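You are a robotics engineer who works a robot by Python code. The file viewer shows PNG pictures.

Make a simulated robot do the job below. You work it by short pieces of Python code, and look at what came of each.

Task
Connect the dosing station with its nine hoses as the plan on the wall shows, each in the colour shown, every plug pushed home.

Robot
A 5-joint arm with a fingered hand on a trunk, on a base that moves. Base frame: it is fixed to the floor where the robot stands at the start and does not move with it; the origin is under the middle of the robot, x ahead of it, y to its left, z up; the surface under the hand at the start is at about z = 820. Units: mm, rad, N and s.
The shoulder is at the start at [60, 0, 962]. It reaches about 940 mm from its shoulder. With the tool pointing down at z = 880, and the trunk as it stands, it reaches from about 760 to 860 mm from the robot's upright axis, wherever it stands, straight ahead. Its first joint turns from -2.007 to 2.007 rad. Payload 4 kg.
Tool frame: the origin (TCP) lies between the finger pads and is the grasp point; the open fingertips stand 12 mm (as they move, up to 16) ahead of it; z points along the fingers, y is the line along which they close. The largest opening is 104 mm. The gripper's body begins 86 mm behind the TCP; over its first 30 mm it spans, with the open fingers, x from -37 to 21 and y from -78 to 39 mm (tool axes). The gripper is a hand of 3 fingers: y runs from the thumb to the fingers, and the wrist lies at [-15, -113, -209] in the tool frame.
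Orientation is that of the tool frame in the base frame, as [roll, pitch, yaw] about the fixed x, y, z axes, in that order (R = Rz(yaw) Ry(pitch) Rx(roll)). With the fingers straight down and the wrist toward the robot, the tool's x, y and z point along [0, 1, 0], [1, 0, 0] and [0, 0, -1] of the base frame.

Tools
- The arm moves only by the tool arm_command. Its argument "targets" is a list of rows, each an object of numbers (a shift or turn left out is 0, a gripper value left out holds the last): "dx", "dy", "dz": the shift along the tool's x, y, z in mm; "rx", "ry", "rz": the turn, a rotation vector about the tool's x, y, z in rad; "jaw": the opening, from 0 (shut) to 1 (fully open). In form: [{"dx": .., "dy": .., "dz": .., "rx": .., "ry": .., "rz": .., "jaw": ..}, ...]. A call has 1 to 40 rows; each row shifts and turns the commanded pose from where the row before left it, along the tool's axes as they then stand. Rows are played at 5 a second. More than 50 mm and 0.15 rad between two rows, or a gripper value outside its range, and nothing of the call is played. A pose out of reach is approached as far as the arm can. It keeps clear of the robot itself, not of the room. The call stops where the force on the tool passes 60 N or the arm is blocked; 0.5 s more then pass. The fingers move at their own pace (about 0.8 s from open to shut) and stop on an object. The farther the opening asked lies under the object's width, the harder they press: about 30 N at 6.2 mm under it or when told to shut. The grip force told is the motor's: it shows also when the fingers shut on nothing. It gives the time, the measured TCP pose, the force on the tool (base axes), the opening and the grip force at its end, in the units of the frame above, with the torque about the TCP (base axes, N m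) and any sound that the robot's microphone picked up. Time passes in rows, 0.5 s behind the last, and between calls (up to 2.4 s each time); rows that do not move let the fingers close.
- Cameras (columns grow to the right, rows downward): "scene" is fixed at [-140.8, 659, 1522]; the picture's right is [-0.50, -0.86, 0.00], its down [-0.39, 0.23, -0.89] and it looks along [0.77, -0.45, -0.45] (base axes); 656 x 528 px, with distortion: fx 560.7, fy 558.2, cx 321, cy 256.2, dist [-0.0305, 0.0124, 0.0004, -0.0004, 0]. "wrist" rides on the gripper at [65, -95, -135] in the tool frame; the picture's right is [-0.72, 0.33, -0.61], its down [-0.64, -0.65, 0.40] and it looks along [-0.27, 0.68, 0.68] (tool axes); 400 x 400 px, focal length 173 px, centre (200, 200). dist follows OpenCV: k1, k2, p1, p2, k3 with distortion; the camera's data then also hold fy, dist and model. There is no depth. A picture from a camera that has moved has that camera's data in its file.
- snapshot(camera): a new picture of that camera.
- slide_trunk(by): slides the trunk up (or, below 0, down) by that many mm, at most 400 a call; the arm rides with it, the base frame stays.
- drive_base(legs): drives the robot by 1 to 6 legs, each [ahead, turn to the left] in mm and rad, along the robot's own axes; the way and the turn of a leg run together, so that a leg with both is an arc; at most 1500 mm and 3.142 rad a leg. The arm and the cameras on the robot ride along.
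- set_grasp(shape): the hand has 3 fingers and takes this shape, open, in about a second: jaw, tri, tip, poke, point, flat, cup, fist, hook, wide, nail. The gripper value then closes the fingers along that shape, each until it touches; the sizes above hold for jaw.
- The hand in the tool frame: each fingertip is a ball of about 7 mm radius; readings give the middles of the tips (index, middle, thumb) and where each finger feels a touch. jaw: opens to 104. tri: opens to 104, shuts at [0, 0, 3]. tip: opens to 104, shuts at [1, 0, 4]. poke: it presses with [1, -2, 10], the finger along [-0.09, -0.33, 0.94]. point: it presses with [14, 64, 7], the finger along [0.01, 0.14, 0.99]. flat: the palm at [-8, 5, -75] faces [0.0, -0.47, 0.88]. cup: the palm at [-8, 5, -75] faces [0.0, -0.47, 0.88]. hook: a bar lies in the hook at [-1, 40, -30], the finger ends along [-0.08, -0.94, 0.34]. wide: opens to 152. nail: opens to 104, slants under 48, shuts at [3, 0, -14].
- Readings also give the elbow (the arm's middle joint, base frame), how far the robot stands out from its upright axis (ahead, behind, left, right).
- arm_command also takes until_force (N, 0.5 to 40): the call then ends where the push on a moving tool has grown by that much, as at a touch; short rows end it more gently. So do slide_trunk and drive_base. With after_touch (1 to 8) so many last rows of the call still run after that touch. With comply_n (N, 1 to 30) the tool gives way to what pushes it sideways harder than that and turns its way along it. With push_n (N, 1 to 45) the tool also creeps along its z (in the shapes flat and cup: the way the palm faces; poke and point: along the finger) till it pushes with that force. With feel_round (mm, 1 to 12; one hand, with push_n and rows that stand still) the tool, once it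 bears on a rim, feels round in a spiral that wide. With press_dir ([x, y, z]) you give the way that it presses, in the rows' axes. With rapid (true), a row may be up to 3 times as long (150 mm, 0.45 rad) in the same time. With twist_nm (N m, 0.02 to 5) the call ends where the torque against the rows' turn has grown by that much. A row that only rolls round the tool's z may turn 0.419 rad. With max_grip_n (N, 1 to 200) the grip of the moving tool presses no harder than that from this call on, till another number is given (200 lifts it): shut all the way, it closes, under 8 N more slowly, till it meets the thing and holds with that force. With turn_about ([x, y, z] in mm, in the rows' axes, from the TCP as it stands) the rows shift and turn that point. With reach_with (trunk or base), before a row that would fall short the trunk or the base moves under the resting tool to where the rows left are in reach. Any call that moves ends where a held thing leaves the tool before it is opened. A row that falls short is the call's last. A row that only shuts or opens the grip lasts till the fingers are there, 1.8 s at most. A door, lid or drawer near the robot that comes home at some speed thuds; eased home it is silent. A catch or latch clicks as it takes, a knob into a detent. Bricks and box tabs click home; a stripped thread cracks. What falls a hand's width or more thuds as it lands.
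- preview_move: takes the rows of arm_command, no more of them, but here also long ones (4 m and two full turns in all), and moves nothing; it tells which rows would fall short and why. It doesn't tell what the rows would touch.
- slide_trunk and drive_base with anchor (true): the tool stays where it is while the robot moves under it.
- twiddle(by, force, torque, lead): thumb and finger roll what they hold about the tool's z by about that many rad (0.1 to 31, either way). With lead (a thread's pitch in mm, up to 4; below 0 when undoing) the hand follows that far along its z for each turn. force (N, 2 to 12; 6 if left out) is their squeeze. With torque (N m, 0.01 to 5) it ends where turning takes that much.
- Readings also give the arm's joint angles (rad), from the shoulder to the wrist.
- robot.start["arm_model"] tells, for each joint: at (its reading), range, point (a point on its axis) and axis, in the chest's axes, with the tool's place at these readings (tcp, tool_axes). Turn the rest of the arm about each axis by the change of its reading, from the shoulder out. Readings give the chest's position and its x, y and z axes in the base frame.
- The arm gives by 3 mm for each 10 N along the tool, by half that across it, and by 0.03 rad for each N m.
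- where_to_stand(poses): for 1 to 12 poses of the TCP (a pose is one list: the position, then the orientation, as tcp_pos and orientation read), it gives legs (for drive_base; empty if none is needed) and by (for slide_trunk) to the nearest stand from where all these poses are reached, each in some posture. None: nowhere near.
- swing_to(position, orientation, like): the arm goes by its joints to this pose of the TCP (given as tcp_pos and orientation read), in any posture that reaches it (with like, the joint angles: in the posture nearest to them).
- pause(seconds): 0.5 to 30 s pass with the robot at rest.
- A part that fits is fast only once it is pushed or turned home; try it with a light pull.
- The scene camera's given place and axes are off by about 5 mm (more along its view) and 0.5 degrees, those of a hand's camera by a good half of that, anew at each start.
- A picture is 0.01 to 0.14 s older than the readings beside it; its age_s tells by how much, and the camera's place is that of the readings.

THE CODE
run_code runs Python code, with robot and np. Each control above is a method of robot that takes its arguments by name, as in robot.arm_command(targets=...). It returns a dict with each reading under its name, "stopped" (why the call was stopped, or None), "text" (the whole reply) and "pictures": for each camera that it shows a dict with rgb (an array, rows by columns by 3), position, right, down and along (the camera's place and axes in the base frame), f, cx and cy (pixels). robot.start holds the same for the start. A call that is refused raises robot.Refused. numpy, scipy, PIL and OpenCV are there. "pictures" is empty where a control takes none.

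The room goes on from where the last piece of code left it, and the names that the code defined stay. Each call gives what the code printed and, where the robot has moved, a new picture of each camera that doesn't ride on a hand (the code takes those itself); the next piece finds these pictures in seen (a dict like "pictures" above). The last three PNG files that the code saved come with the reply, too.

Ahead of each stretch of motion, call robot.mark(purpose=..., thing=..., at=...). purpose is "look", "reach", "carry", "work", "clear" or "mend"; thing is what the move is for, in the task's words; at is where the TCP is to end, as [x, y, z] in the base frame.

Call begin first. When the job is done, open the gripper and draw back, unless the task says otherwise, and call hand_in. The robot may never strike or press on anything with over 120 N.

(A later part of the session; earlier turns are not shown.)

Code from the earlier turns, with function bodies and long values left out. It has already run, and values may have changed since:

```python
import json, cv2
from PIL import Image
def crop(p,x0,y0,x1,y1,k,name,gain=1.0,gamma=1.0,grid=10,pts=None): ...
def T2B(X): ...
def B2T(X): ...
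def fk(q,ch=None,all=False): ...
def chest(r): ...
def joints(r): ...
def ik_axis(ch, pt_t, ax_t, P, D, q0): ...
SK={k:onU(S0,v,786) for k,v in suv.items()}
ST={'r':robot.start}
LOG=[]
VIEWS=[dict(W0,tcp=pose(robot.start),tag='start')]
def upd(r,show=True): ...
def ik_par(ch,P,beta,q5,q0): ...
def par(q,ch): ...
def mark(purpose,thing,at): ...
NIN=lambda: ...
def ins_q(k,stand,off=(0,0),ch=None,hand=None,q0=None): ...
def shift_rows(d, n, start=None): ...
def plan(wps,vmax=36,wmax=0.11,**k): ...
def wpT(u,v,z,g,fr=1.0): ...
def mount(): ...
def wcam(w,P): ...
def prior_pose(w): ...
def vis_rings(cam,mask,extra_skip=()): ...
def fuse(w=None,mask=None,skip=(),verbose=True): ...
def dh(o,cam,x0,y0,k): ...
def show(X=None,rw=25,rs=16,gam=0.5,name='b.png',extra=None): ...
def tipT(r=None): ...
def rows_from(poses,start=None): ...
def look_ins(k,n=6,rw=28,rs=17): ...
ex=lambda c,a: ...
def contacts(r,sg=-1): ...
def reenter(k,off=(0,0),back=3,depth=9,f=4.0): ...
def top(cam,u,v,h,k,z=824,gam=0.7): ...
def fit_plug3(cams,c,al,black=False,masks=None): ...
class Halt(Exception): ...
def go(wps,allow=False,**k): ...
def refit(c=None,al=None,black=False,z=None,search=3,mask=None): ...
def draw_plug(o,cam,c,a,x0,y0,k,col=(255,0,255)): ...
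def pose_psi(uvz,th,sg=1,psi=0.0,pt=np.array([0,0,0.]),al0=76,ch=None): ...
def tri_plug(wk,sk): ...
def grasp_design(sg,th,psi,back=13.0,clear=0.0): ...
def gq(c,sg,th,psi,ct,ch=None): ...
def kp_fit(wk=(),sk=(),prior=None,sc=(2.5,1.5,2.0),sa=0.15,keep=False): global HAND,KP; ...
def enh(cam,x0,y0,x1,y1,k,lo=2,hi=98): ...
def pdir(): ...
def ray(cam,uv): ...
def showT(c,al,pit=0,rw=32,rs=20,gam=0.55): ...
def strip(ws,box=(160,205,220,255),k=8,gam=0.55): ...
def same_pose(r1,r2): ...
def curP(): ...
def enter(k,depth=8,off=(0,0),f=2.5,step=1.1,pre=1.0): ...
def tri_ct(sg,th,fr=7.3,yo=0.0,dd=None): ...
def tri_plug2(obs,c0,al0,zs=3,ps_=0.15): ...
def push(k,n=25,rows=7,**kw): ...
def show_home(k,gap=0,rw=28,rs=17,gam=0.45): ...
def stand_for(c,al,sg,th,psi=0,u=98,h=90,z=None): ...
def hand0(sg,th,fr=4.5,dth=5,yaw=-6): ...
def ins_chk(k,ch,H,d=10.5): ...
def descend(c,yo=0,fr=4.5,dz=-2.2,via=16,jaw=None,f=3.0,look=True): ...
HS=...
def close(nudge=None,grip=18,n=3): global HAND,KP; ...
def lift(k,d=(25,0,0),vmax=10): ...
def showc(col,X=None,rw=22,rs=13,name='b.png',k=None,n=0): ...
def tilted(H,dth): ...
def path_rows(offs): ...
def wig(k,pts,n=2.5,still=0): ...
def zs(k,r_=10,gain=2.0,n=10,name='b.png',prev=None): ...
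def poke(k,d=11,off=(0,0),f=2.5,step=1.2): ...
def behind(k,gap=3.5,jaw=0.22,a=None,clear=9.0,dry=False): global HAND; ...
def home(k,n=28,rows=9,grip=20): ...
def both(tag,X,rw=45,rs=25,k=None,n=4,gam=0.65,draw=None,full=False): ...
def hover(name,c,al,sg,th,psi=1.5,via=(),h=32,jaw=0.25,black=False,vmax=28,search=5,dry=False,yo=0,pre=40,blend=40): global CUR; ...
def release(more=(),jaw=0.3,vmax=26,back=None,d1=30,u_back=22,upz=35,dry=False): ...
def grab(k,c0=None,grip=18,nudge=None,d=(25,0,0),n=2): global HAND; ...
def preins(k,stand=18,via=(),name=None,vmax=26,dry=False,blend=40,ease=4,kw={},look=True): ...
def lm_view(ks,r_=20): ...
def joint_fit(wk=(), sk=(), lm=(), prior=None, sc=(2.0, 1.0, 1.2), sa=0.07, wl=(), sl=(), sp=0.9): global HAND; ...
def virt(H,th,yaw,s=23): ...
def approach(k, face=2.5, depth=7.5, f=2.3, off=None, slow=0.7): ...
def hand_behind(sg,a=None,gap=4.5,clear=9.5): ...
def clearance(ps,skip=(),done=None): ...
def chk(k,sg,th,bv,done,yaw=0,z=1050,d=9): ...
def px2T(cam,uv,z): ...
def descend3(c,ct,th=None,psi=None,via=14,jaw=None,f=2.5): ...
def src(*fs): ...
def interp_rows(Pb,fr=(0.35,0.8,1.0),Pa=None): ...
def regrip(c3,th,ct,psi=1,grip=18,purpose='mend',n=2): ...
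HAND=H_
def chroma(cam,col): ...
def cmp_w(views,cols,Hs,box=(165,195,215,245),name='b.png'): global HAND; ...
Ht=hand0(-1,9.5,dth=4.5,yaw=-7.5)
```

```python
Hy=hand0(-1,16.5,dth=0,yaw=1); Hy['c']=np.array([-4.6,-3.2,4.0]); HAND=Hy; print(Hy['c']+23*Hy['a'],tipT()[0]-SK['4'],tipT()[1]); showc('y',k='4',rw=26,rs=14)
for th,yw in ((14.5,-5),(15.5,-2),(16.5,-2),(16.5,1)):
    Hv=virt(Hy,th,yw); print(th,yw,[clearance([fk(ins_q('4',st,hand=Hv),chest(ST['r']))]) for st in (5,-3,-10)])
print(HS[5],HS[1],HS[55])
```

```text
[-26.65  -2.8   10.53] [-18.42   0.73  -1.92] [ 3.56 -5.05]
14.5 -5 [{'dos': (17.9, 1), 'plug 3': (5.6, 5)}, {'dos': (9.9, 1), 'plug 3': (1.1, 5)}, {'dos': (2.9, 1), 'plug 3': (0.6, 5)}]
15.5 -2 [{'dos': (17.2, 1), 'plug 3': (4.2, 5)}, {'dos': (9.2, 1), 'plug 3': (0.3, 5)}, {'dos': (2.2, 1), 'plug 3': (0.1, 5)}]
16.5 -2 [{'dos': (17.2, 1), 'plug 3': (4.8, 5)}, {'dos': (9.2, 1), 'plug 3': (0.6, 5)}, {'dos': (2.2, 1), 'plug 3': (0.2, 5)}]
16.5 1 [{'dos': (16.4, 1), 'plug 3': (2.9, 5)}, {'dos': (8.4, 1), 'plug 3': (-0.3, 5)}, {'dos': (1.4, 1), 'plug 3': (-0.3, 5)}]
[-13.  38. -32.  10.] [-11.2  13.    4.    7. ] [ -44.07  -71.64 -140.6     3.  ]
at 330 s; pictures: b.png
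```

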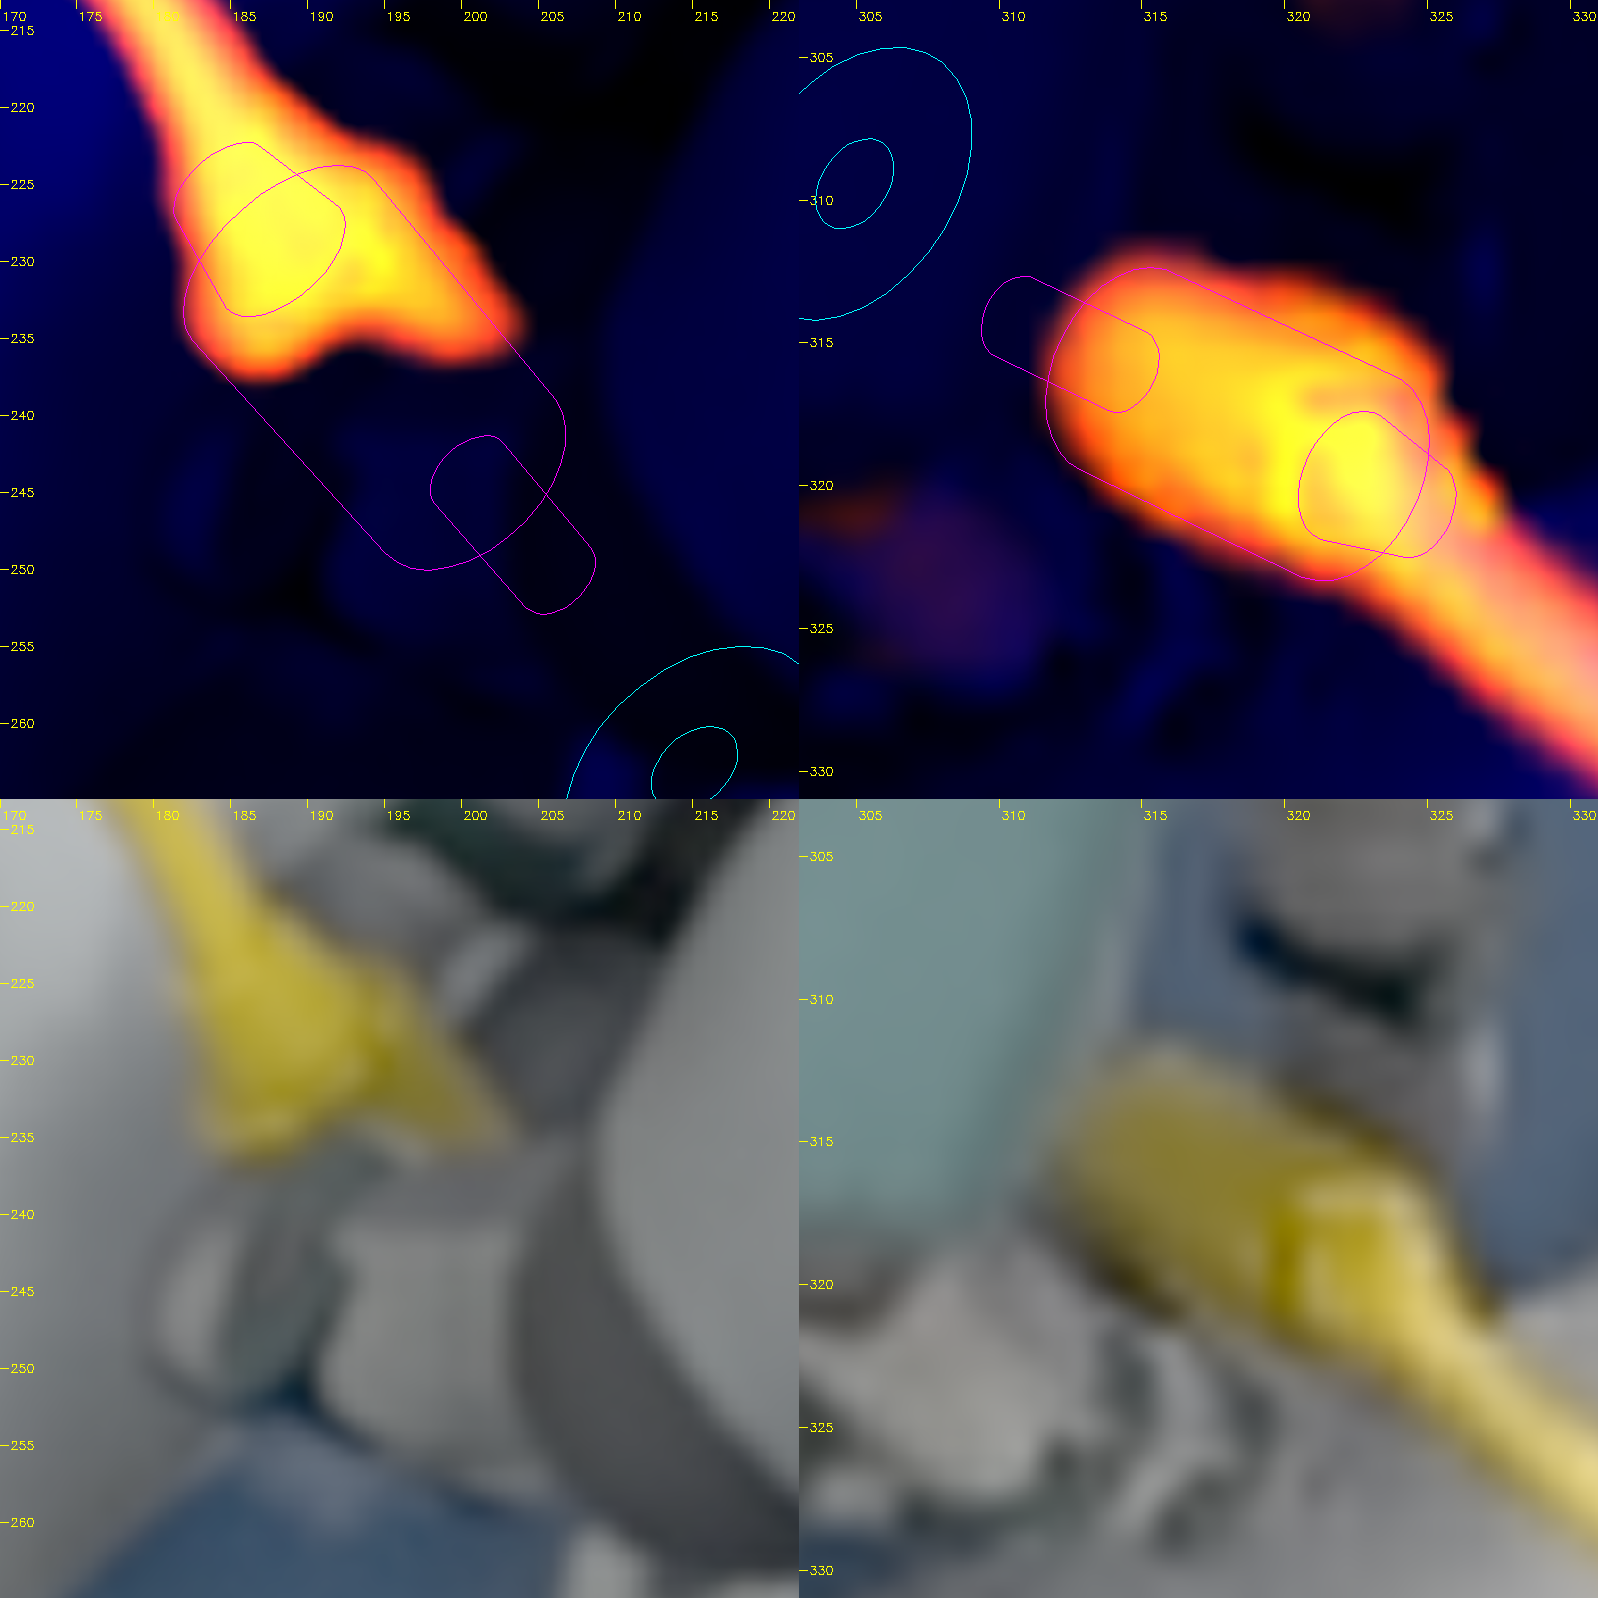

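```python
def approach2(k,face=1.5,depth=7.0,f=2.3,off=None,slow=0.7,dry=False):
    # from the stand-off in to the socket; side error and the last few degrees are taken out over the first rows
    t=tipT()[0]; p,R=curP(); t23=B2T(p+R@(HAND['c']+23*HAND['a']))-SK[k]; d0=(t-SK[k])[0]; o=-t23[1:]+(np.zeros(2) if off is None else np.array(off)); print('side corr',o,'turn',tipT()[1])
    ch=chest(ST['r']); q0=joints(ST['r']); pt=HAND['c']+23*HAND['a']; pf,Rf=fk(q0,ch); P=pf+Rf@pt; D=Rf@HAND['a']; dD=NIN()-R@HAND['a']; ps=[]; q=q0
    D1=face-1.8-d0; n1=max(3,int(np.ceil(D1/3.4))); w=np.minimum(1,np.minimum(np.arange(n1)+0.8,n1-np.arange(n1)-0.4)/1.5); S1=np.cumsum(w)/w.sum()*D1
    Ss=list(S1)+list(D1+np.arange(slow,depth-face+1.8+1e-6,slow))
    for i,s_ in enumerate(Ss):
        fr=min(1,(i+1)/3); Di=D+dD*fr; Di/=np.linalg.norm(Di)
        q,e=ik_axis(ch,pt,HAND['a'],P+T2B([0,*(o*fr)])+NIN()*s_,Di,q); assert e<0.05; ps.append(fk(q,ch))
    print(len(ps),'rows, slow from',n1+1,clearance(ps[-1:]))
    if dry: return
    mark('work','push the plug into '+k,ps[-1][0])
    r=upd(robot.arm_command(targets=rows_from(ps,start=(pf,Rf)),until_force=f)); t=tipT()[0]-SK[k]; print('tip-socket',t); return t
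Hy=hand0(-1,17.5,dth=0,yaw=1); Hy['c']=np.array([-4.6,-3.3,3.2]); HAND=virt(Hy,16,-2.5); print(HAND['c']+23*HAND['a'])
t=approach2('4',face=2.5,depth=7.5); zs('4')
```

```text
[-26.53  -2.9   10.12]
side corr [-0.66  1.28] turn [ 0.97 -2.64]
15 rows, slow from 7 {'dos': (4.2, 1), 'plug 3': (0.5, 5)}
t 333.3 stop stopped in row 12: the force on the tool changed by as much as was asked; the commanded pose now lies on the row's line, as far along as the tool got tcpT [740.18  55.31 882.8 ] F_T [-0.94 -0.87 -0.4 ] Tq [ 0.05  0.03 -0.01] w 5.3 gf 17.7 tips [[6.2, 10.0, 4.7], [-11.8, 10.9, 3.9], [1.2, -15.0, 3.6]] q [ 1.18  0.99  0.94  1.01 -1.38] base [ 102.24 -226.61] 89.7 cz 1049.2 {'touch': [[6.3, 6.6, 3.6], [-11.4, 5.8, 4.8], [0.4, -10.3, 3.3]], "joints allow a turn about the tool's z of": [0.0, 0.0], 'stopped in row 12': "the force on the tool changed by as much as was asked; the commanded pose now lies on the row's line, as far along as the tool got"}
tip-socket [ 3.61 -0.13  1.24]
fuse ['2', 'WATER', 'C'] shift [-0.76  0.48 -0.26] res [ 0.1  0.1 -0.2 -0.1 -0.  -0.2] vs reading [-0.87  0.9  -0.42]
tip-socket [2.74 0.76 0.84] [-0.67 -0.03]
at 333 s; pictures: scene, b.png
```

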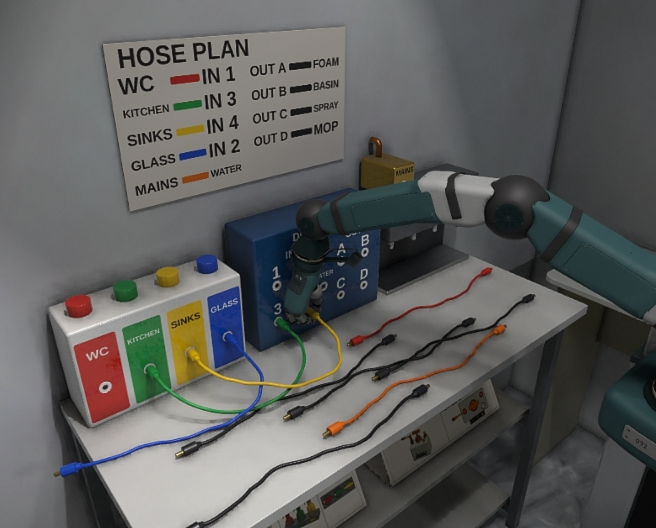

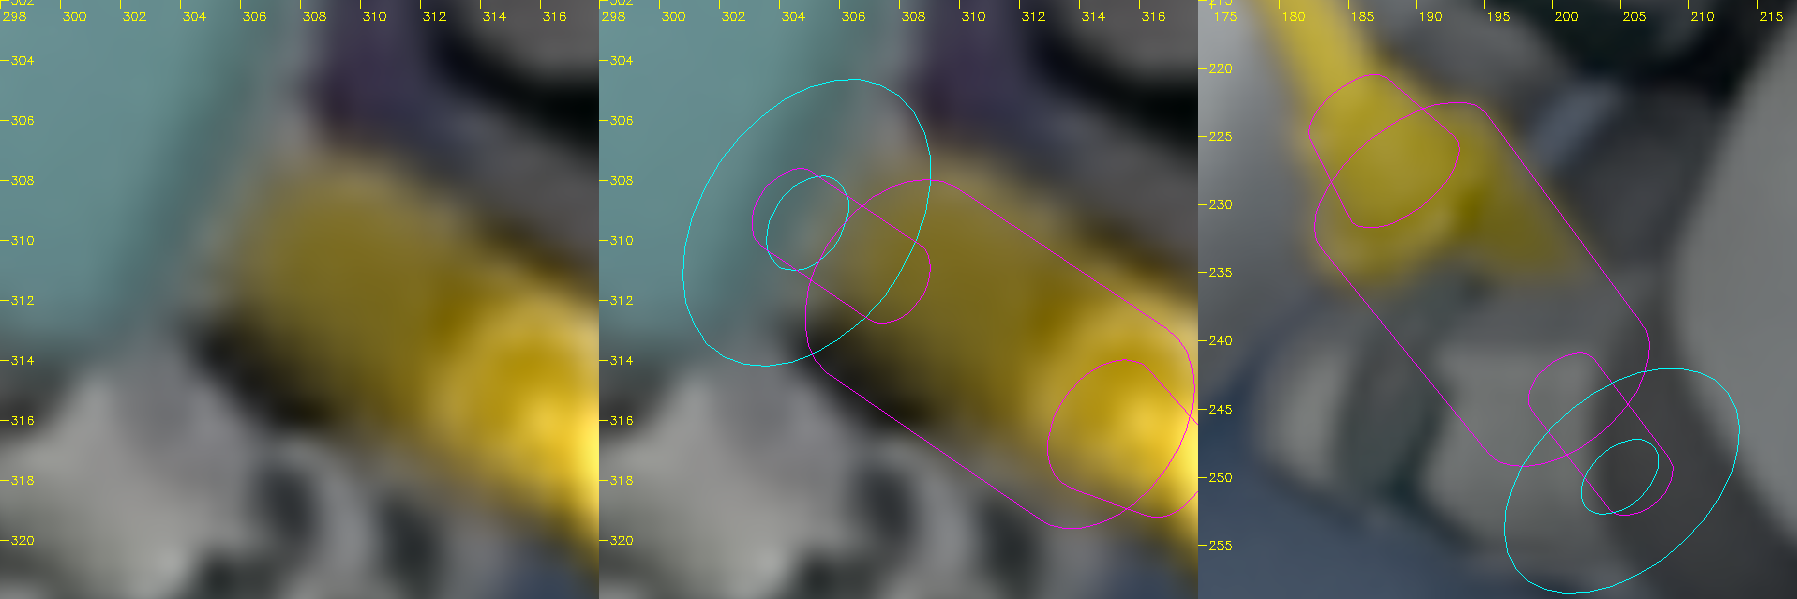

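```python
def meanF(s=1.5):
    r=robot.pause(seconds=s); print('mean F_T',B2T(r.get('mean force',r['force'])),'Tq',B2T(r['wrist_torque']),r.get('touch')); return r
r=meanF()
p,R=curP(); print(R.T@(T2B(SK['4'])-p))
for i in (74,75,76,77,79,80):
    p,R=VIEWS[i]['P']; x_=R.T@(T2B(SK['3'])-p); print(i,x_,round(x_@(R.T@NIN()),1))
p,R=curP(); print(round((T2B(SK['4'])-p)@NIN(),1))
cmp_w([VIEWS[-2],ST['W']],'yy',[Hy,Hy])
```

```text
mean F_T [-1.26  0.22 -0.21] Tq [-0.01  0.04 -0.01] [[5.8, 5.5, 3.9], [-12.6, 5.5, 4.6], [-0.2, -9.8, 2.9]]
[-26.47  -3.1   11.28]
74 [-28.13  -3.87   8.55] 29.5
75 [-27.98  -3.04   9.02] 29.5
76 [-28.6   -2.51   6.74] 29.5
77 [-27.31  -3.75  11.01] 29.4
79 [-24.59  -3.93  11.2 ] 26.8
80 [-23.51  -3.49  10.62] 25.6
28.6
at 335 s; pictures: scene, b.png
```

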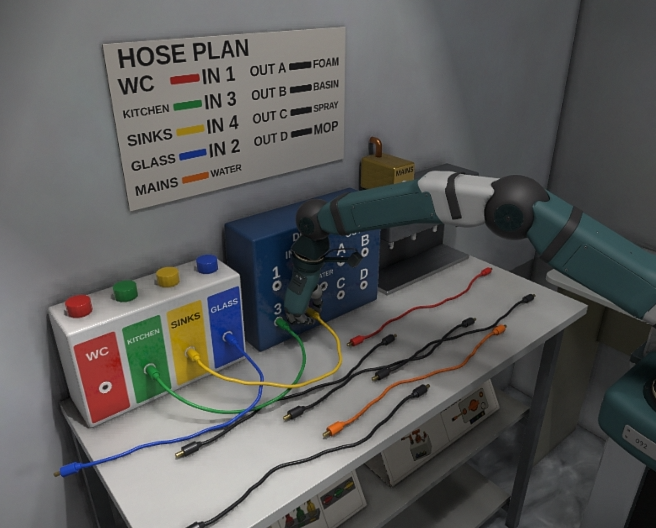

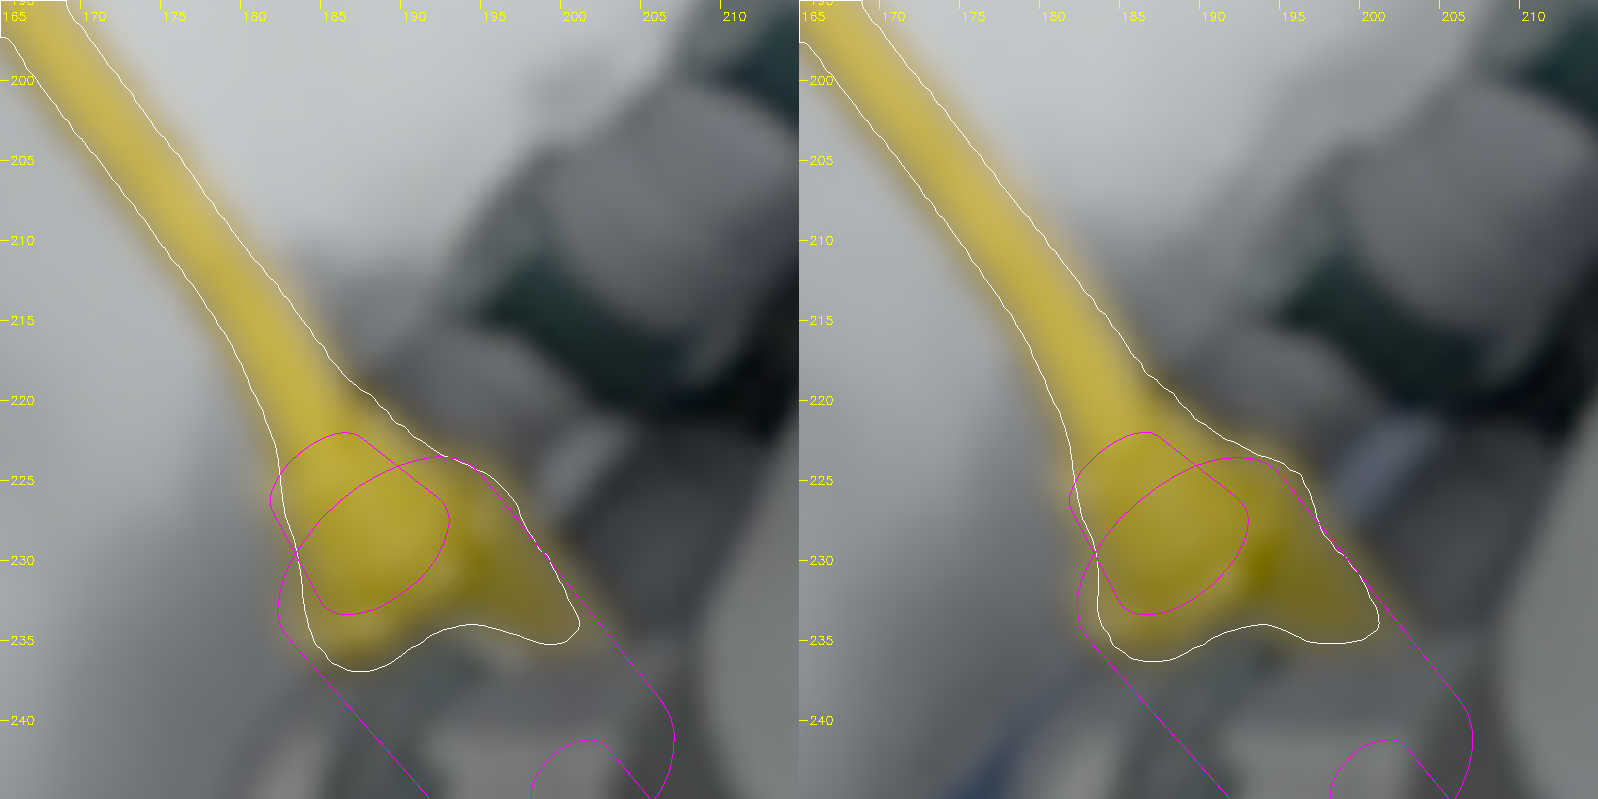

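```python
t=poke('4',d=3.0,off=(0,-1.3),f=2.6,step=0.6); zs('4',prev=True); p,R=curP(); print(R.T@(T2B(SK['4'])-p),round((T2B(SK['4'])-p)@NIN(),1))
```

```text
t 336.3 stop stopped in row 5: the force on the tool changed by as much as was asked; the commanded pose now lies on the row's line, as far along as the tool got tcpT [741.7  56.7 880.1] F_T [ 0.27 -0.24 -0.8 ] Tq [ 0.03 -0.01 -0.03] w 5.3 gf 17.7 tips [[6.7, 10.2, 4.8], [-11.8, 10.9, 3.9], [-0.7, -14.6, 3.2]] q [ 1.18  0.99  0.94  1.01 -1.37] base [ 102.24 -226.61] 89.7 cz 1049.2 {'touch': [[5.3, 5.4, 4.0], [-11.9, 5.3, 5.4], [-0.6, -10.5, 2.5]], "joints allow a turn about the tool's z of": [0.0, 0.0], 'stopped in row 5': "the force on the tool changed by as much as was asked; the commanded pose now lies on the row's line, as far along as the tool got"}
tip-socket [ 5.14  1.25 -1.46]
fuse ['2', 'WATER', 'C'] shift [-0.38 -0.09  0.27] res [ 0.1  0.1 -0.  -0.1 -0.1 -0.1] vs reading [-1.76 -0.27  0.73]
tip-socket [ 3.37  0.96 -0.78] [-0.69 -0.16]
[-26.15  -4.14   9.92] 28.0
at 336 s; pictures: scene, b.png
```

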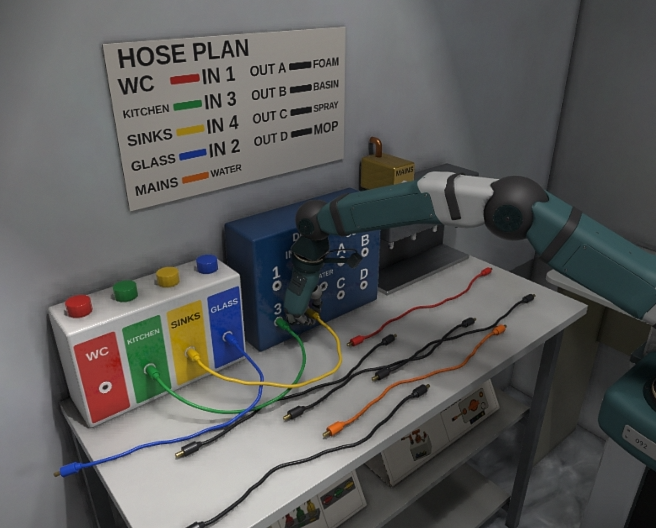

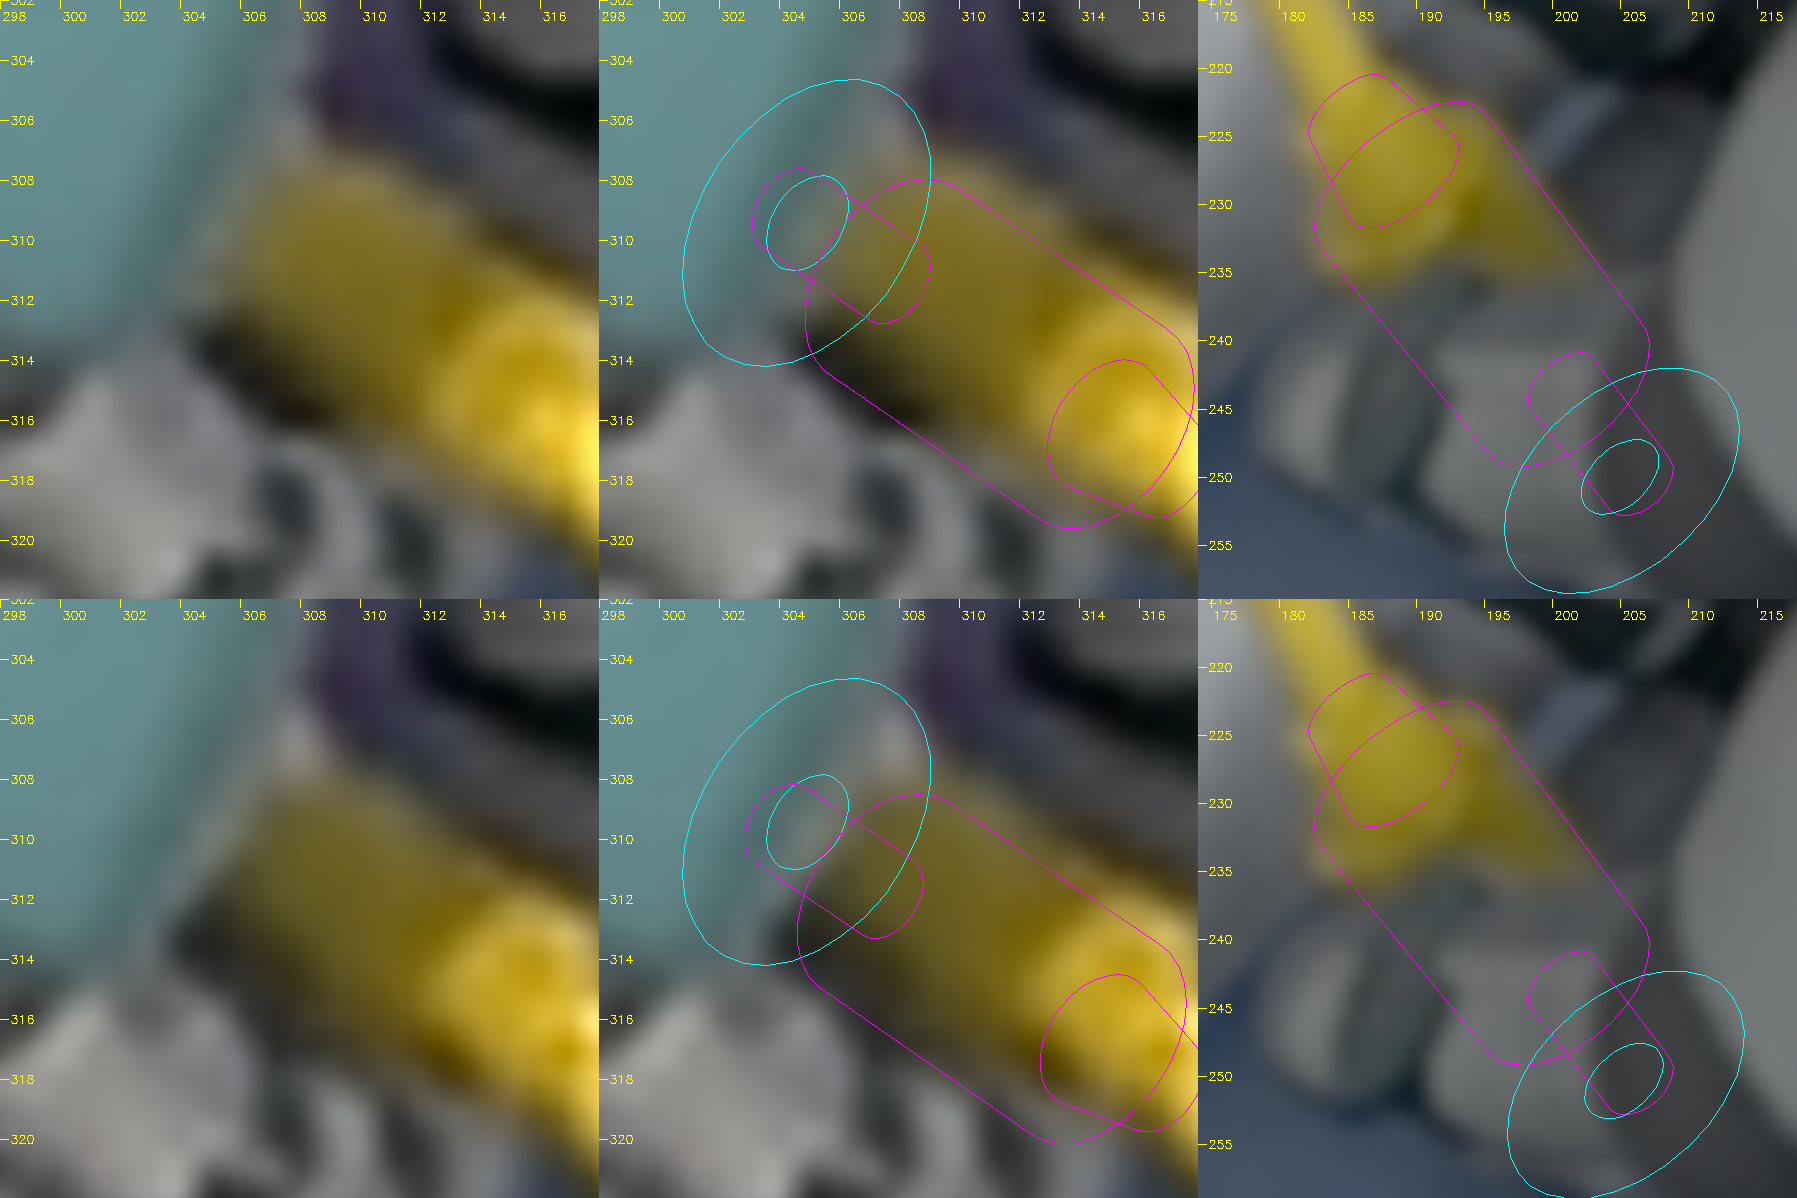

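```python
t=poke('4',d=4.8,f=5,step=0.8); zs('4',prev=True); p,R=curP(); print(R.T@(T2B(SK['4'])-p),round((T2B(SK['4'])-p)@NIN(),1))
```

```text
t 337.9 stop None tcpT [745.38  56.94 881.1 ] F_T [-3.71 -0.44 -2.2 ] Tq [ 0.    0.03 -0.01] w 5.1 gf 17.4 tips [[6.7, 10.2, 4.8], [-12.6, 9.7, 4.6], [-0.7, -14.6, 3.2]] q [ 1.19  1.01  0.9   1.02 -1.38] base [ 102.24 -226.61] 89.7 cz 1049.2 {'touch': [[5.7, 6.4, 4.6], [-12.2, 5.2, 5.3], [0.1, -10.0, 3.2]], "joints allow a turn about the tool's z of": [0.0, 0.0]}
tip-socket [ 8.82  1.54 -0.47]
fuse ['2', 'WATER', 'C'] shift [-1.07 -0.34  0.24] res [ 0.2  0.1 -0.3 -0.1 -0.1 -0.2] vs reading [-2.07 -0.53 -0.36]
tip-socket [ 6.74  0.95 -0.88] [-0.67 -0.19]
[-22.93  -4.06   8.94] 24.6
at 338 s; pictures: scene, b.png
```

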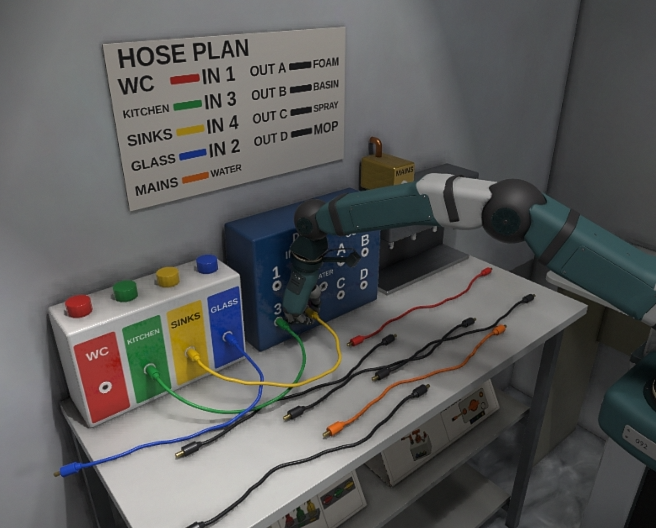

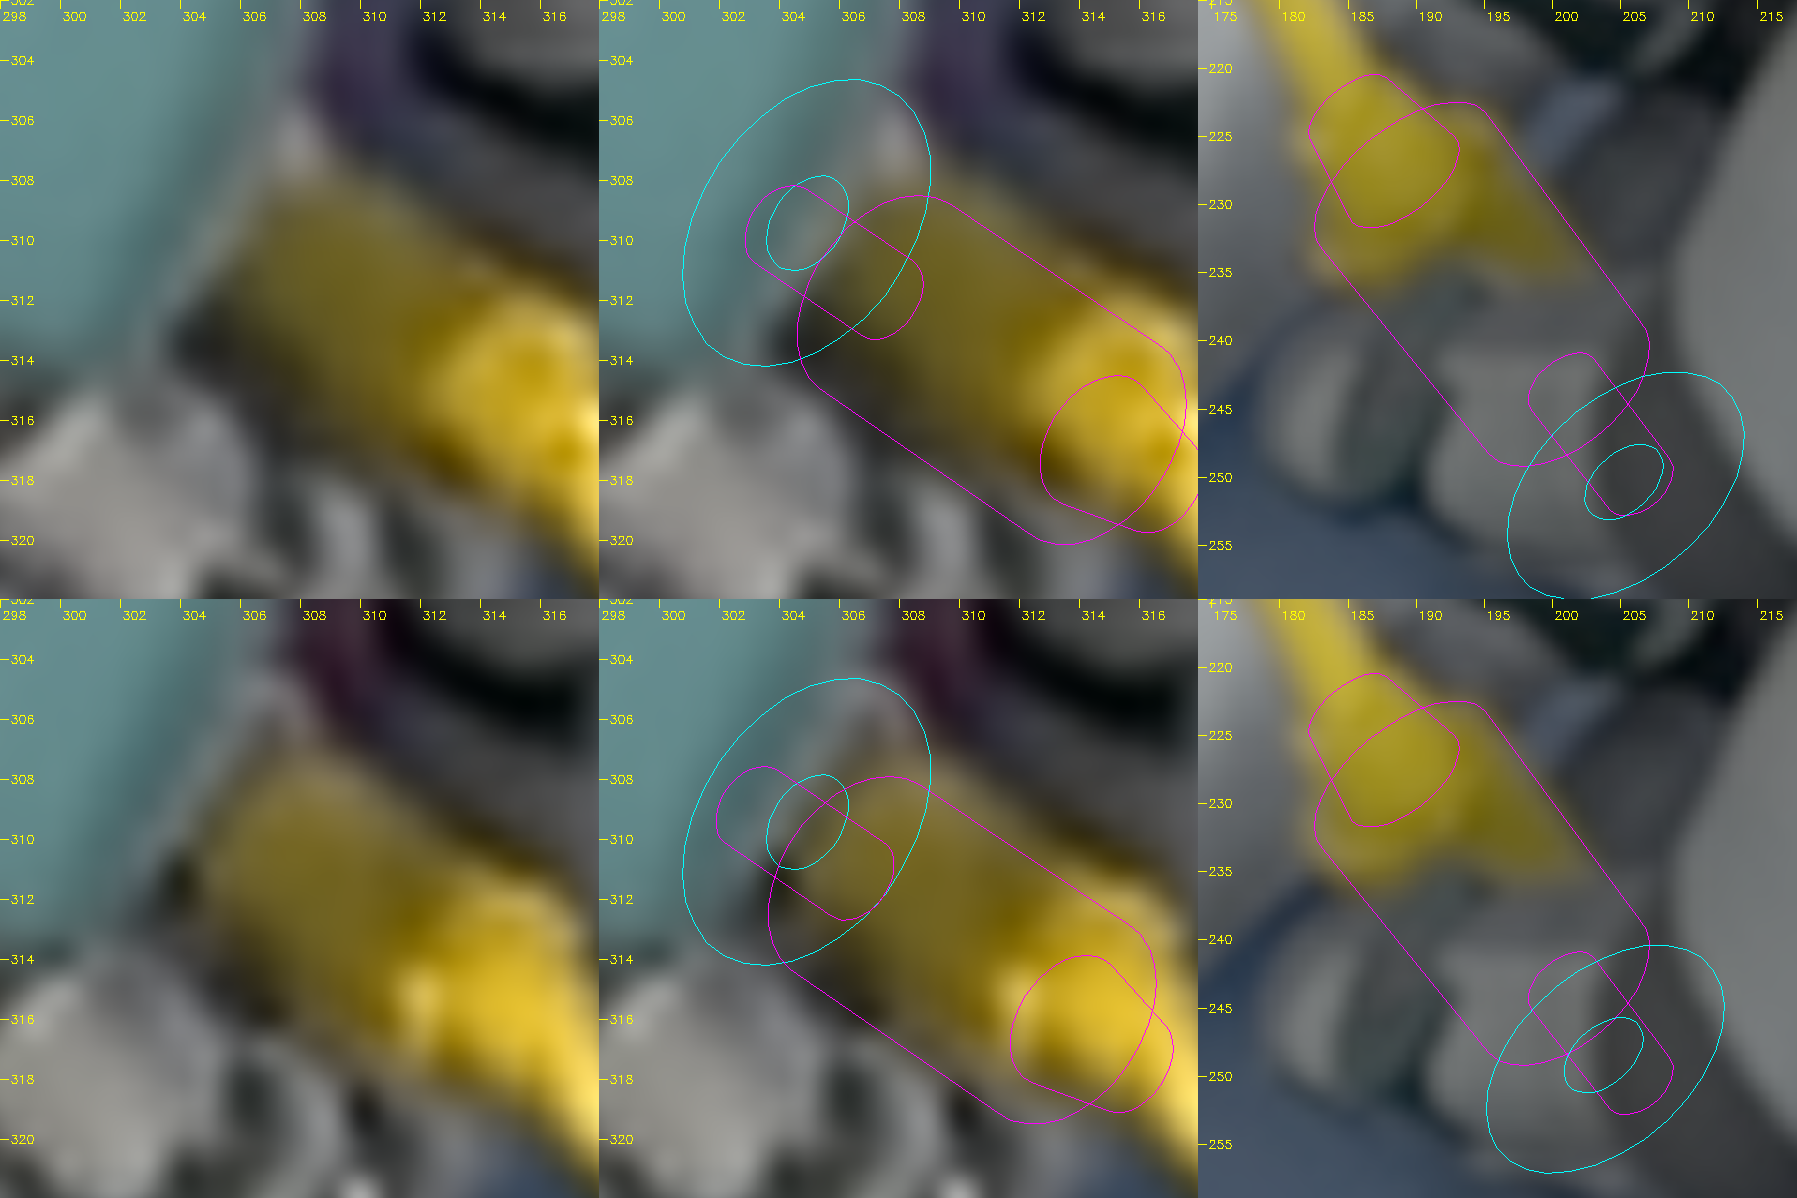

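```python
t=poke('4',d=4.0,off=(-0.2,-0.5),f=5.5,step=0.8); zs('4',prev=True); p,R=curP(); print(R.T@(T2B(SK['4'])-p),round((T2B(SK['4'])-p)@NIN(),1)); behind('4',gap=4.5,clear=8.5,dry=True)
```

```text
t 339.4 stop None tcpT [747.87  55.34 880.6 ] F_T [-6.34  0.88 -1.9 ] Tq [-0.01  0.   -0.04] w 5.3 gf 17.9 tips [[6.7, 10.2, 4.8], [-12.6, 9.7, 4.6], [-0.7, -14.6, 3.2]] q [ 1.19  1.03  0.87  1.04 -1.38] base [ 102.24 -226.61] 89.7 cz 1049.7 {'touch': [[6.8, 6.6, 4.4], [-12.0, 6.2, 5.2], [0.4, -10.3, 3.9]], "joints allow a turn about the tool's z of": [0.0, 0.0]}
tip-socket [11.3  -0.12 -0.97]
fuse ['2', 'WATER', 'C'] shift [-1.1   0.71 -0.2 ] res [ 0.1  0.1  0.  -0.2 -0.1 -0.1] vs reading [-0.96  0.96 -0.36]
tip-socket [10.33  0.8  -1.38] [-0.75 -0.18]
[-19.6   -4.1    7.51] 21.0
to [719.11  51.73 882.06] 6 {'plug 3': (8.7, 5)} {'dos': (22.0, 1), 'plug 3': (8.7, 5)}
at 339 s; pictures: scene, b.png
```

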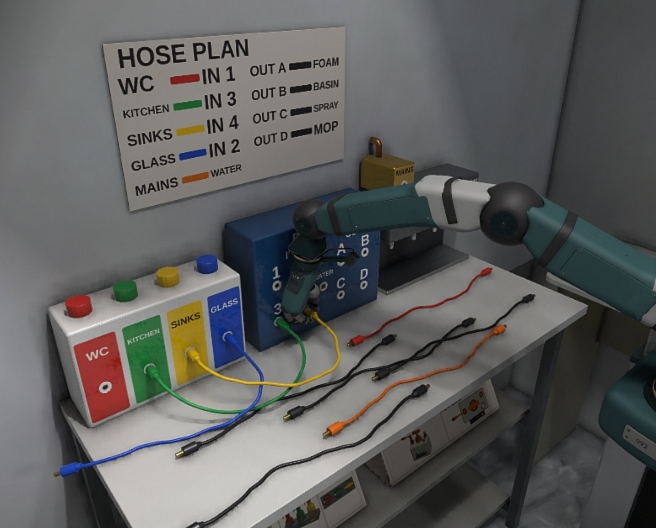

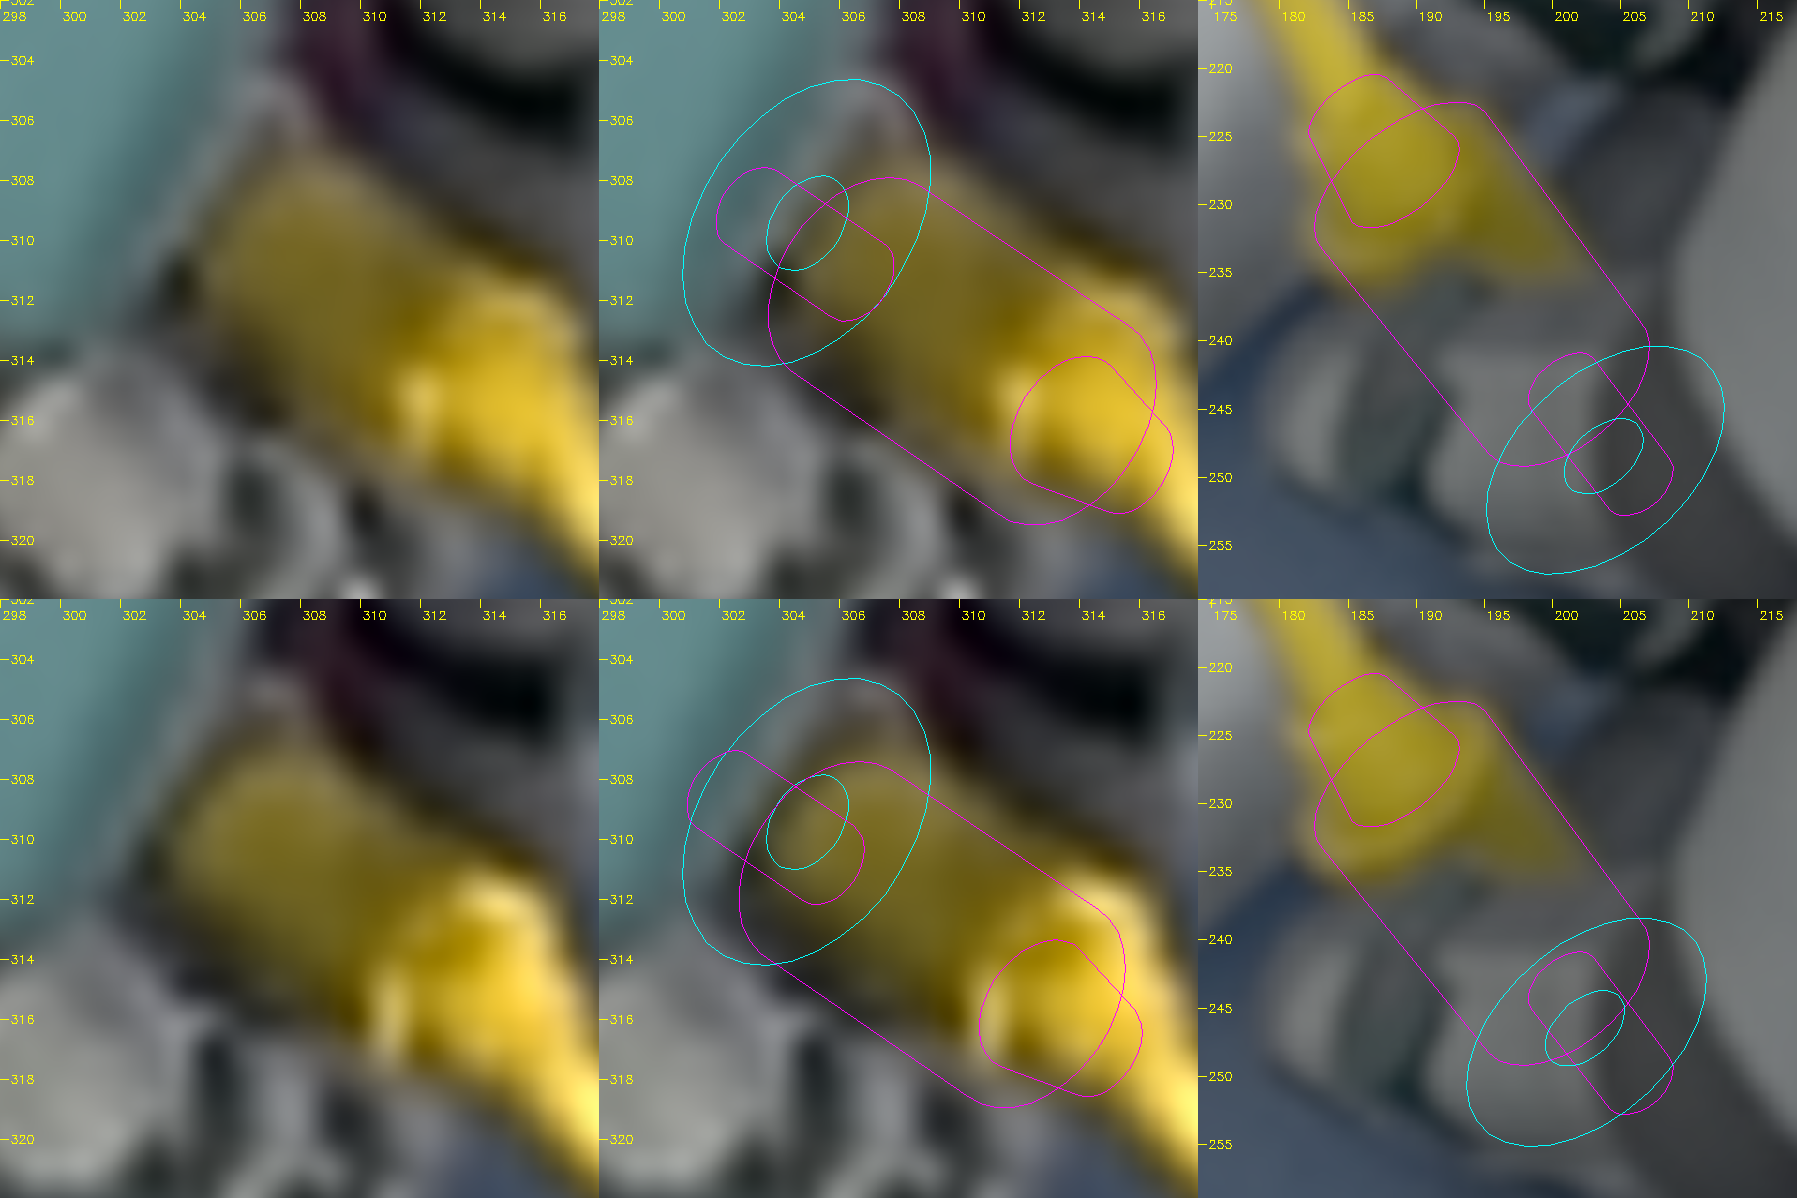

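```python
def behind2(k,gap=4.5,jaw=0.21,clear=8.0,dy=0.0,dry=False):
    global HAND
    sg=np.sign(HAND['a'][0]); ch=chest(ST['r']); F=-B2T(ST['r']['force'])[0]; H=hand_behind(sg,None,gap,clear); p,R=curP()
    d=-NIN()*max(0.3,0.3*F)+R[:,1]*dy; rows=shift_rows(d,1); rows[0]['jaw']=jaw
    q=ins_q(k,-(14-gap),hand=H,q0=joints(ST['r'])); g=par(q,ch); q1=ik_par(ch,fk(joints(ST['r']),ch)[0]+d,*par(joints(ST['r']),ch)[3:],joints(ST['r']))[0]
    qs,ps=plan([g],vmax=11,wmax=0.05,ease=1.5,q0=q1)
    rows=rows+[{}]+rows_from(ps,start=(p+d,R))
    print('to',B2T(g[:3]),len(rows),clearance([ps[-1]]),clearance([fk(ins_q(k,-17,hand=H),ch)]))
    if dry: return
    mark('work','push the plug home in '+k,g[:3]); r=upd(robot.arm_command(targets=rows)); HAND=H; return r
r=behind2('4',dy=-3.2); both('behind',T2B(SK['4'])-NIN()*18,n=6); fuse(); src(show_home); show_home('4',4.5)
```

```text
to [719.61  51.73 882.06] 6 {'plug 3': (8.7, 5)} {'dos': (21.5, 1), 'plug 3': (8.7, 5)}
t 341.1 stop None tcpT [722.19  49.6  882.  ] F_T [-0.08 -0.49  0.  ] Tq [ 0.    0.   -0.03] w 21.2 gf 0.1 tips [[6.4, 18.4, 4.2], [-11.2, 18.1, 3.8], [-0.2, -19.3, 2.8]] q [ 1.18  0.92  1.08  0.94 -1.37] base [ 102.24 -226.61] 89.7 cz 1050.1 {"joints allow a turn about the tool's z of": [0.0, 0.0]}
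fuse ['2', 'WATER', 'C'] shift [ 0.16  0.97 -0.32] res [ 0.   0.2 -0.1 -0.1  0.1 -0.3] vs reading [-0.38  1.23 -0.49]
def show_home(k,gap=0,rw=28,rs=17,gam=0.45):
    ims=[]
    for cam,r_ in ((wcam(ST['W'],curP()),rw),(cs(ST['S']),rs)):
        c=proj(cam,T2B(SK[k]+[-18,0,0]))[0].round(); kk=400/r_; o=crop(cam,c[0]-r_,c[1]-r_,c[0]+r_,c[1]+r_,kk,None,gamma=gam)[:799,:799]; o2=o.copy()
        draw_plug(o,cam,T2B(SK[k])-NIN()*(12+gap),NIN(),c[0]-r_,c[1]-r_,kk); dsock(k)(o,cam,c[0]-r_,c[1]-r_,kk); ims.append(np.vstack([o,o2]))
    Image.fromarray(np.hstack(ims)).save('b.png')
at 341 s; pictures: scene, b.png
```

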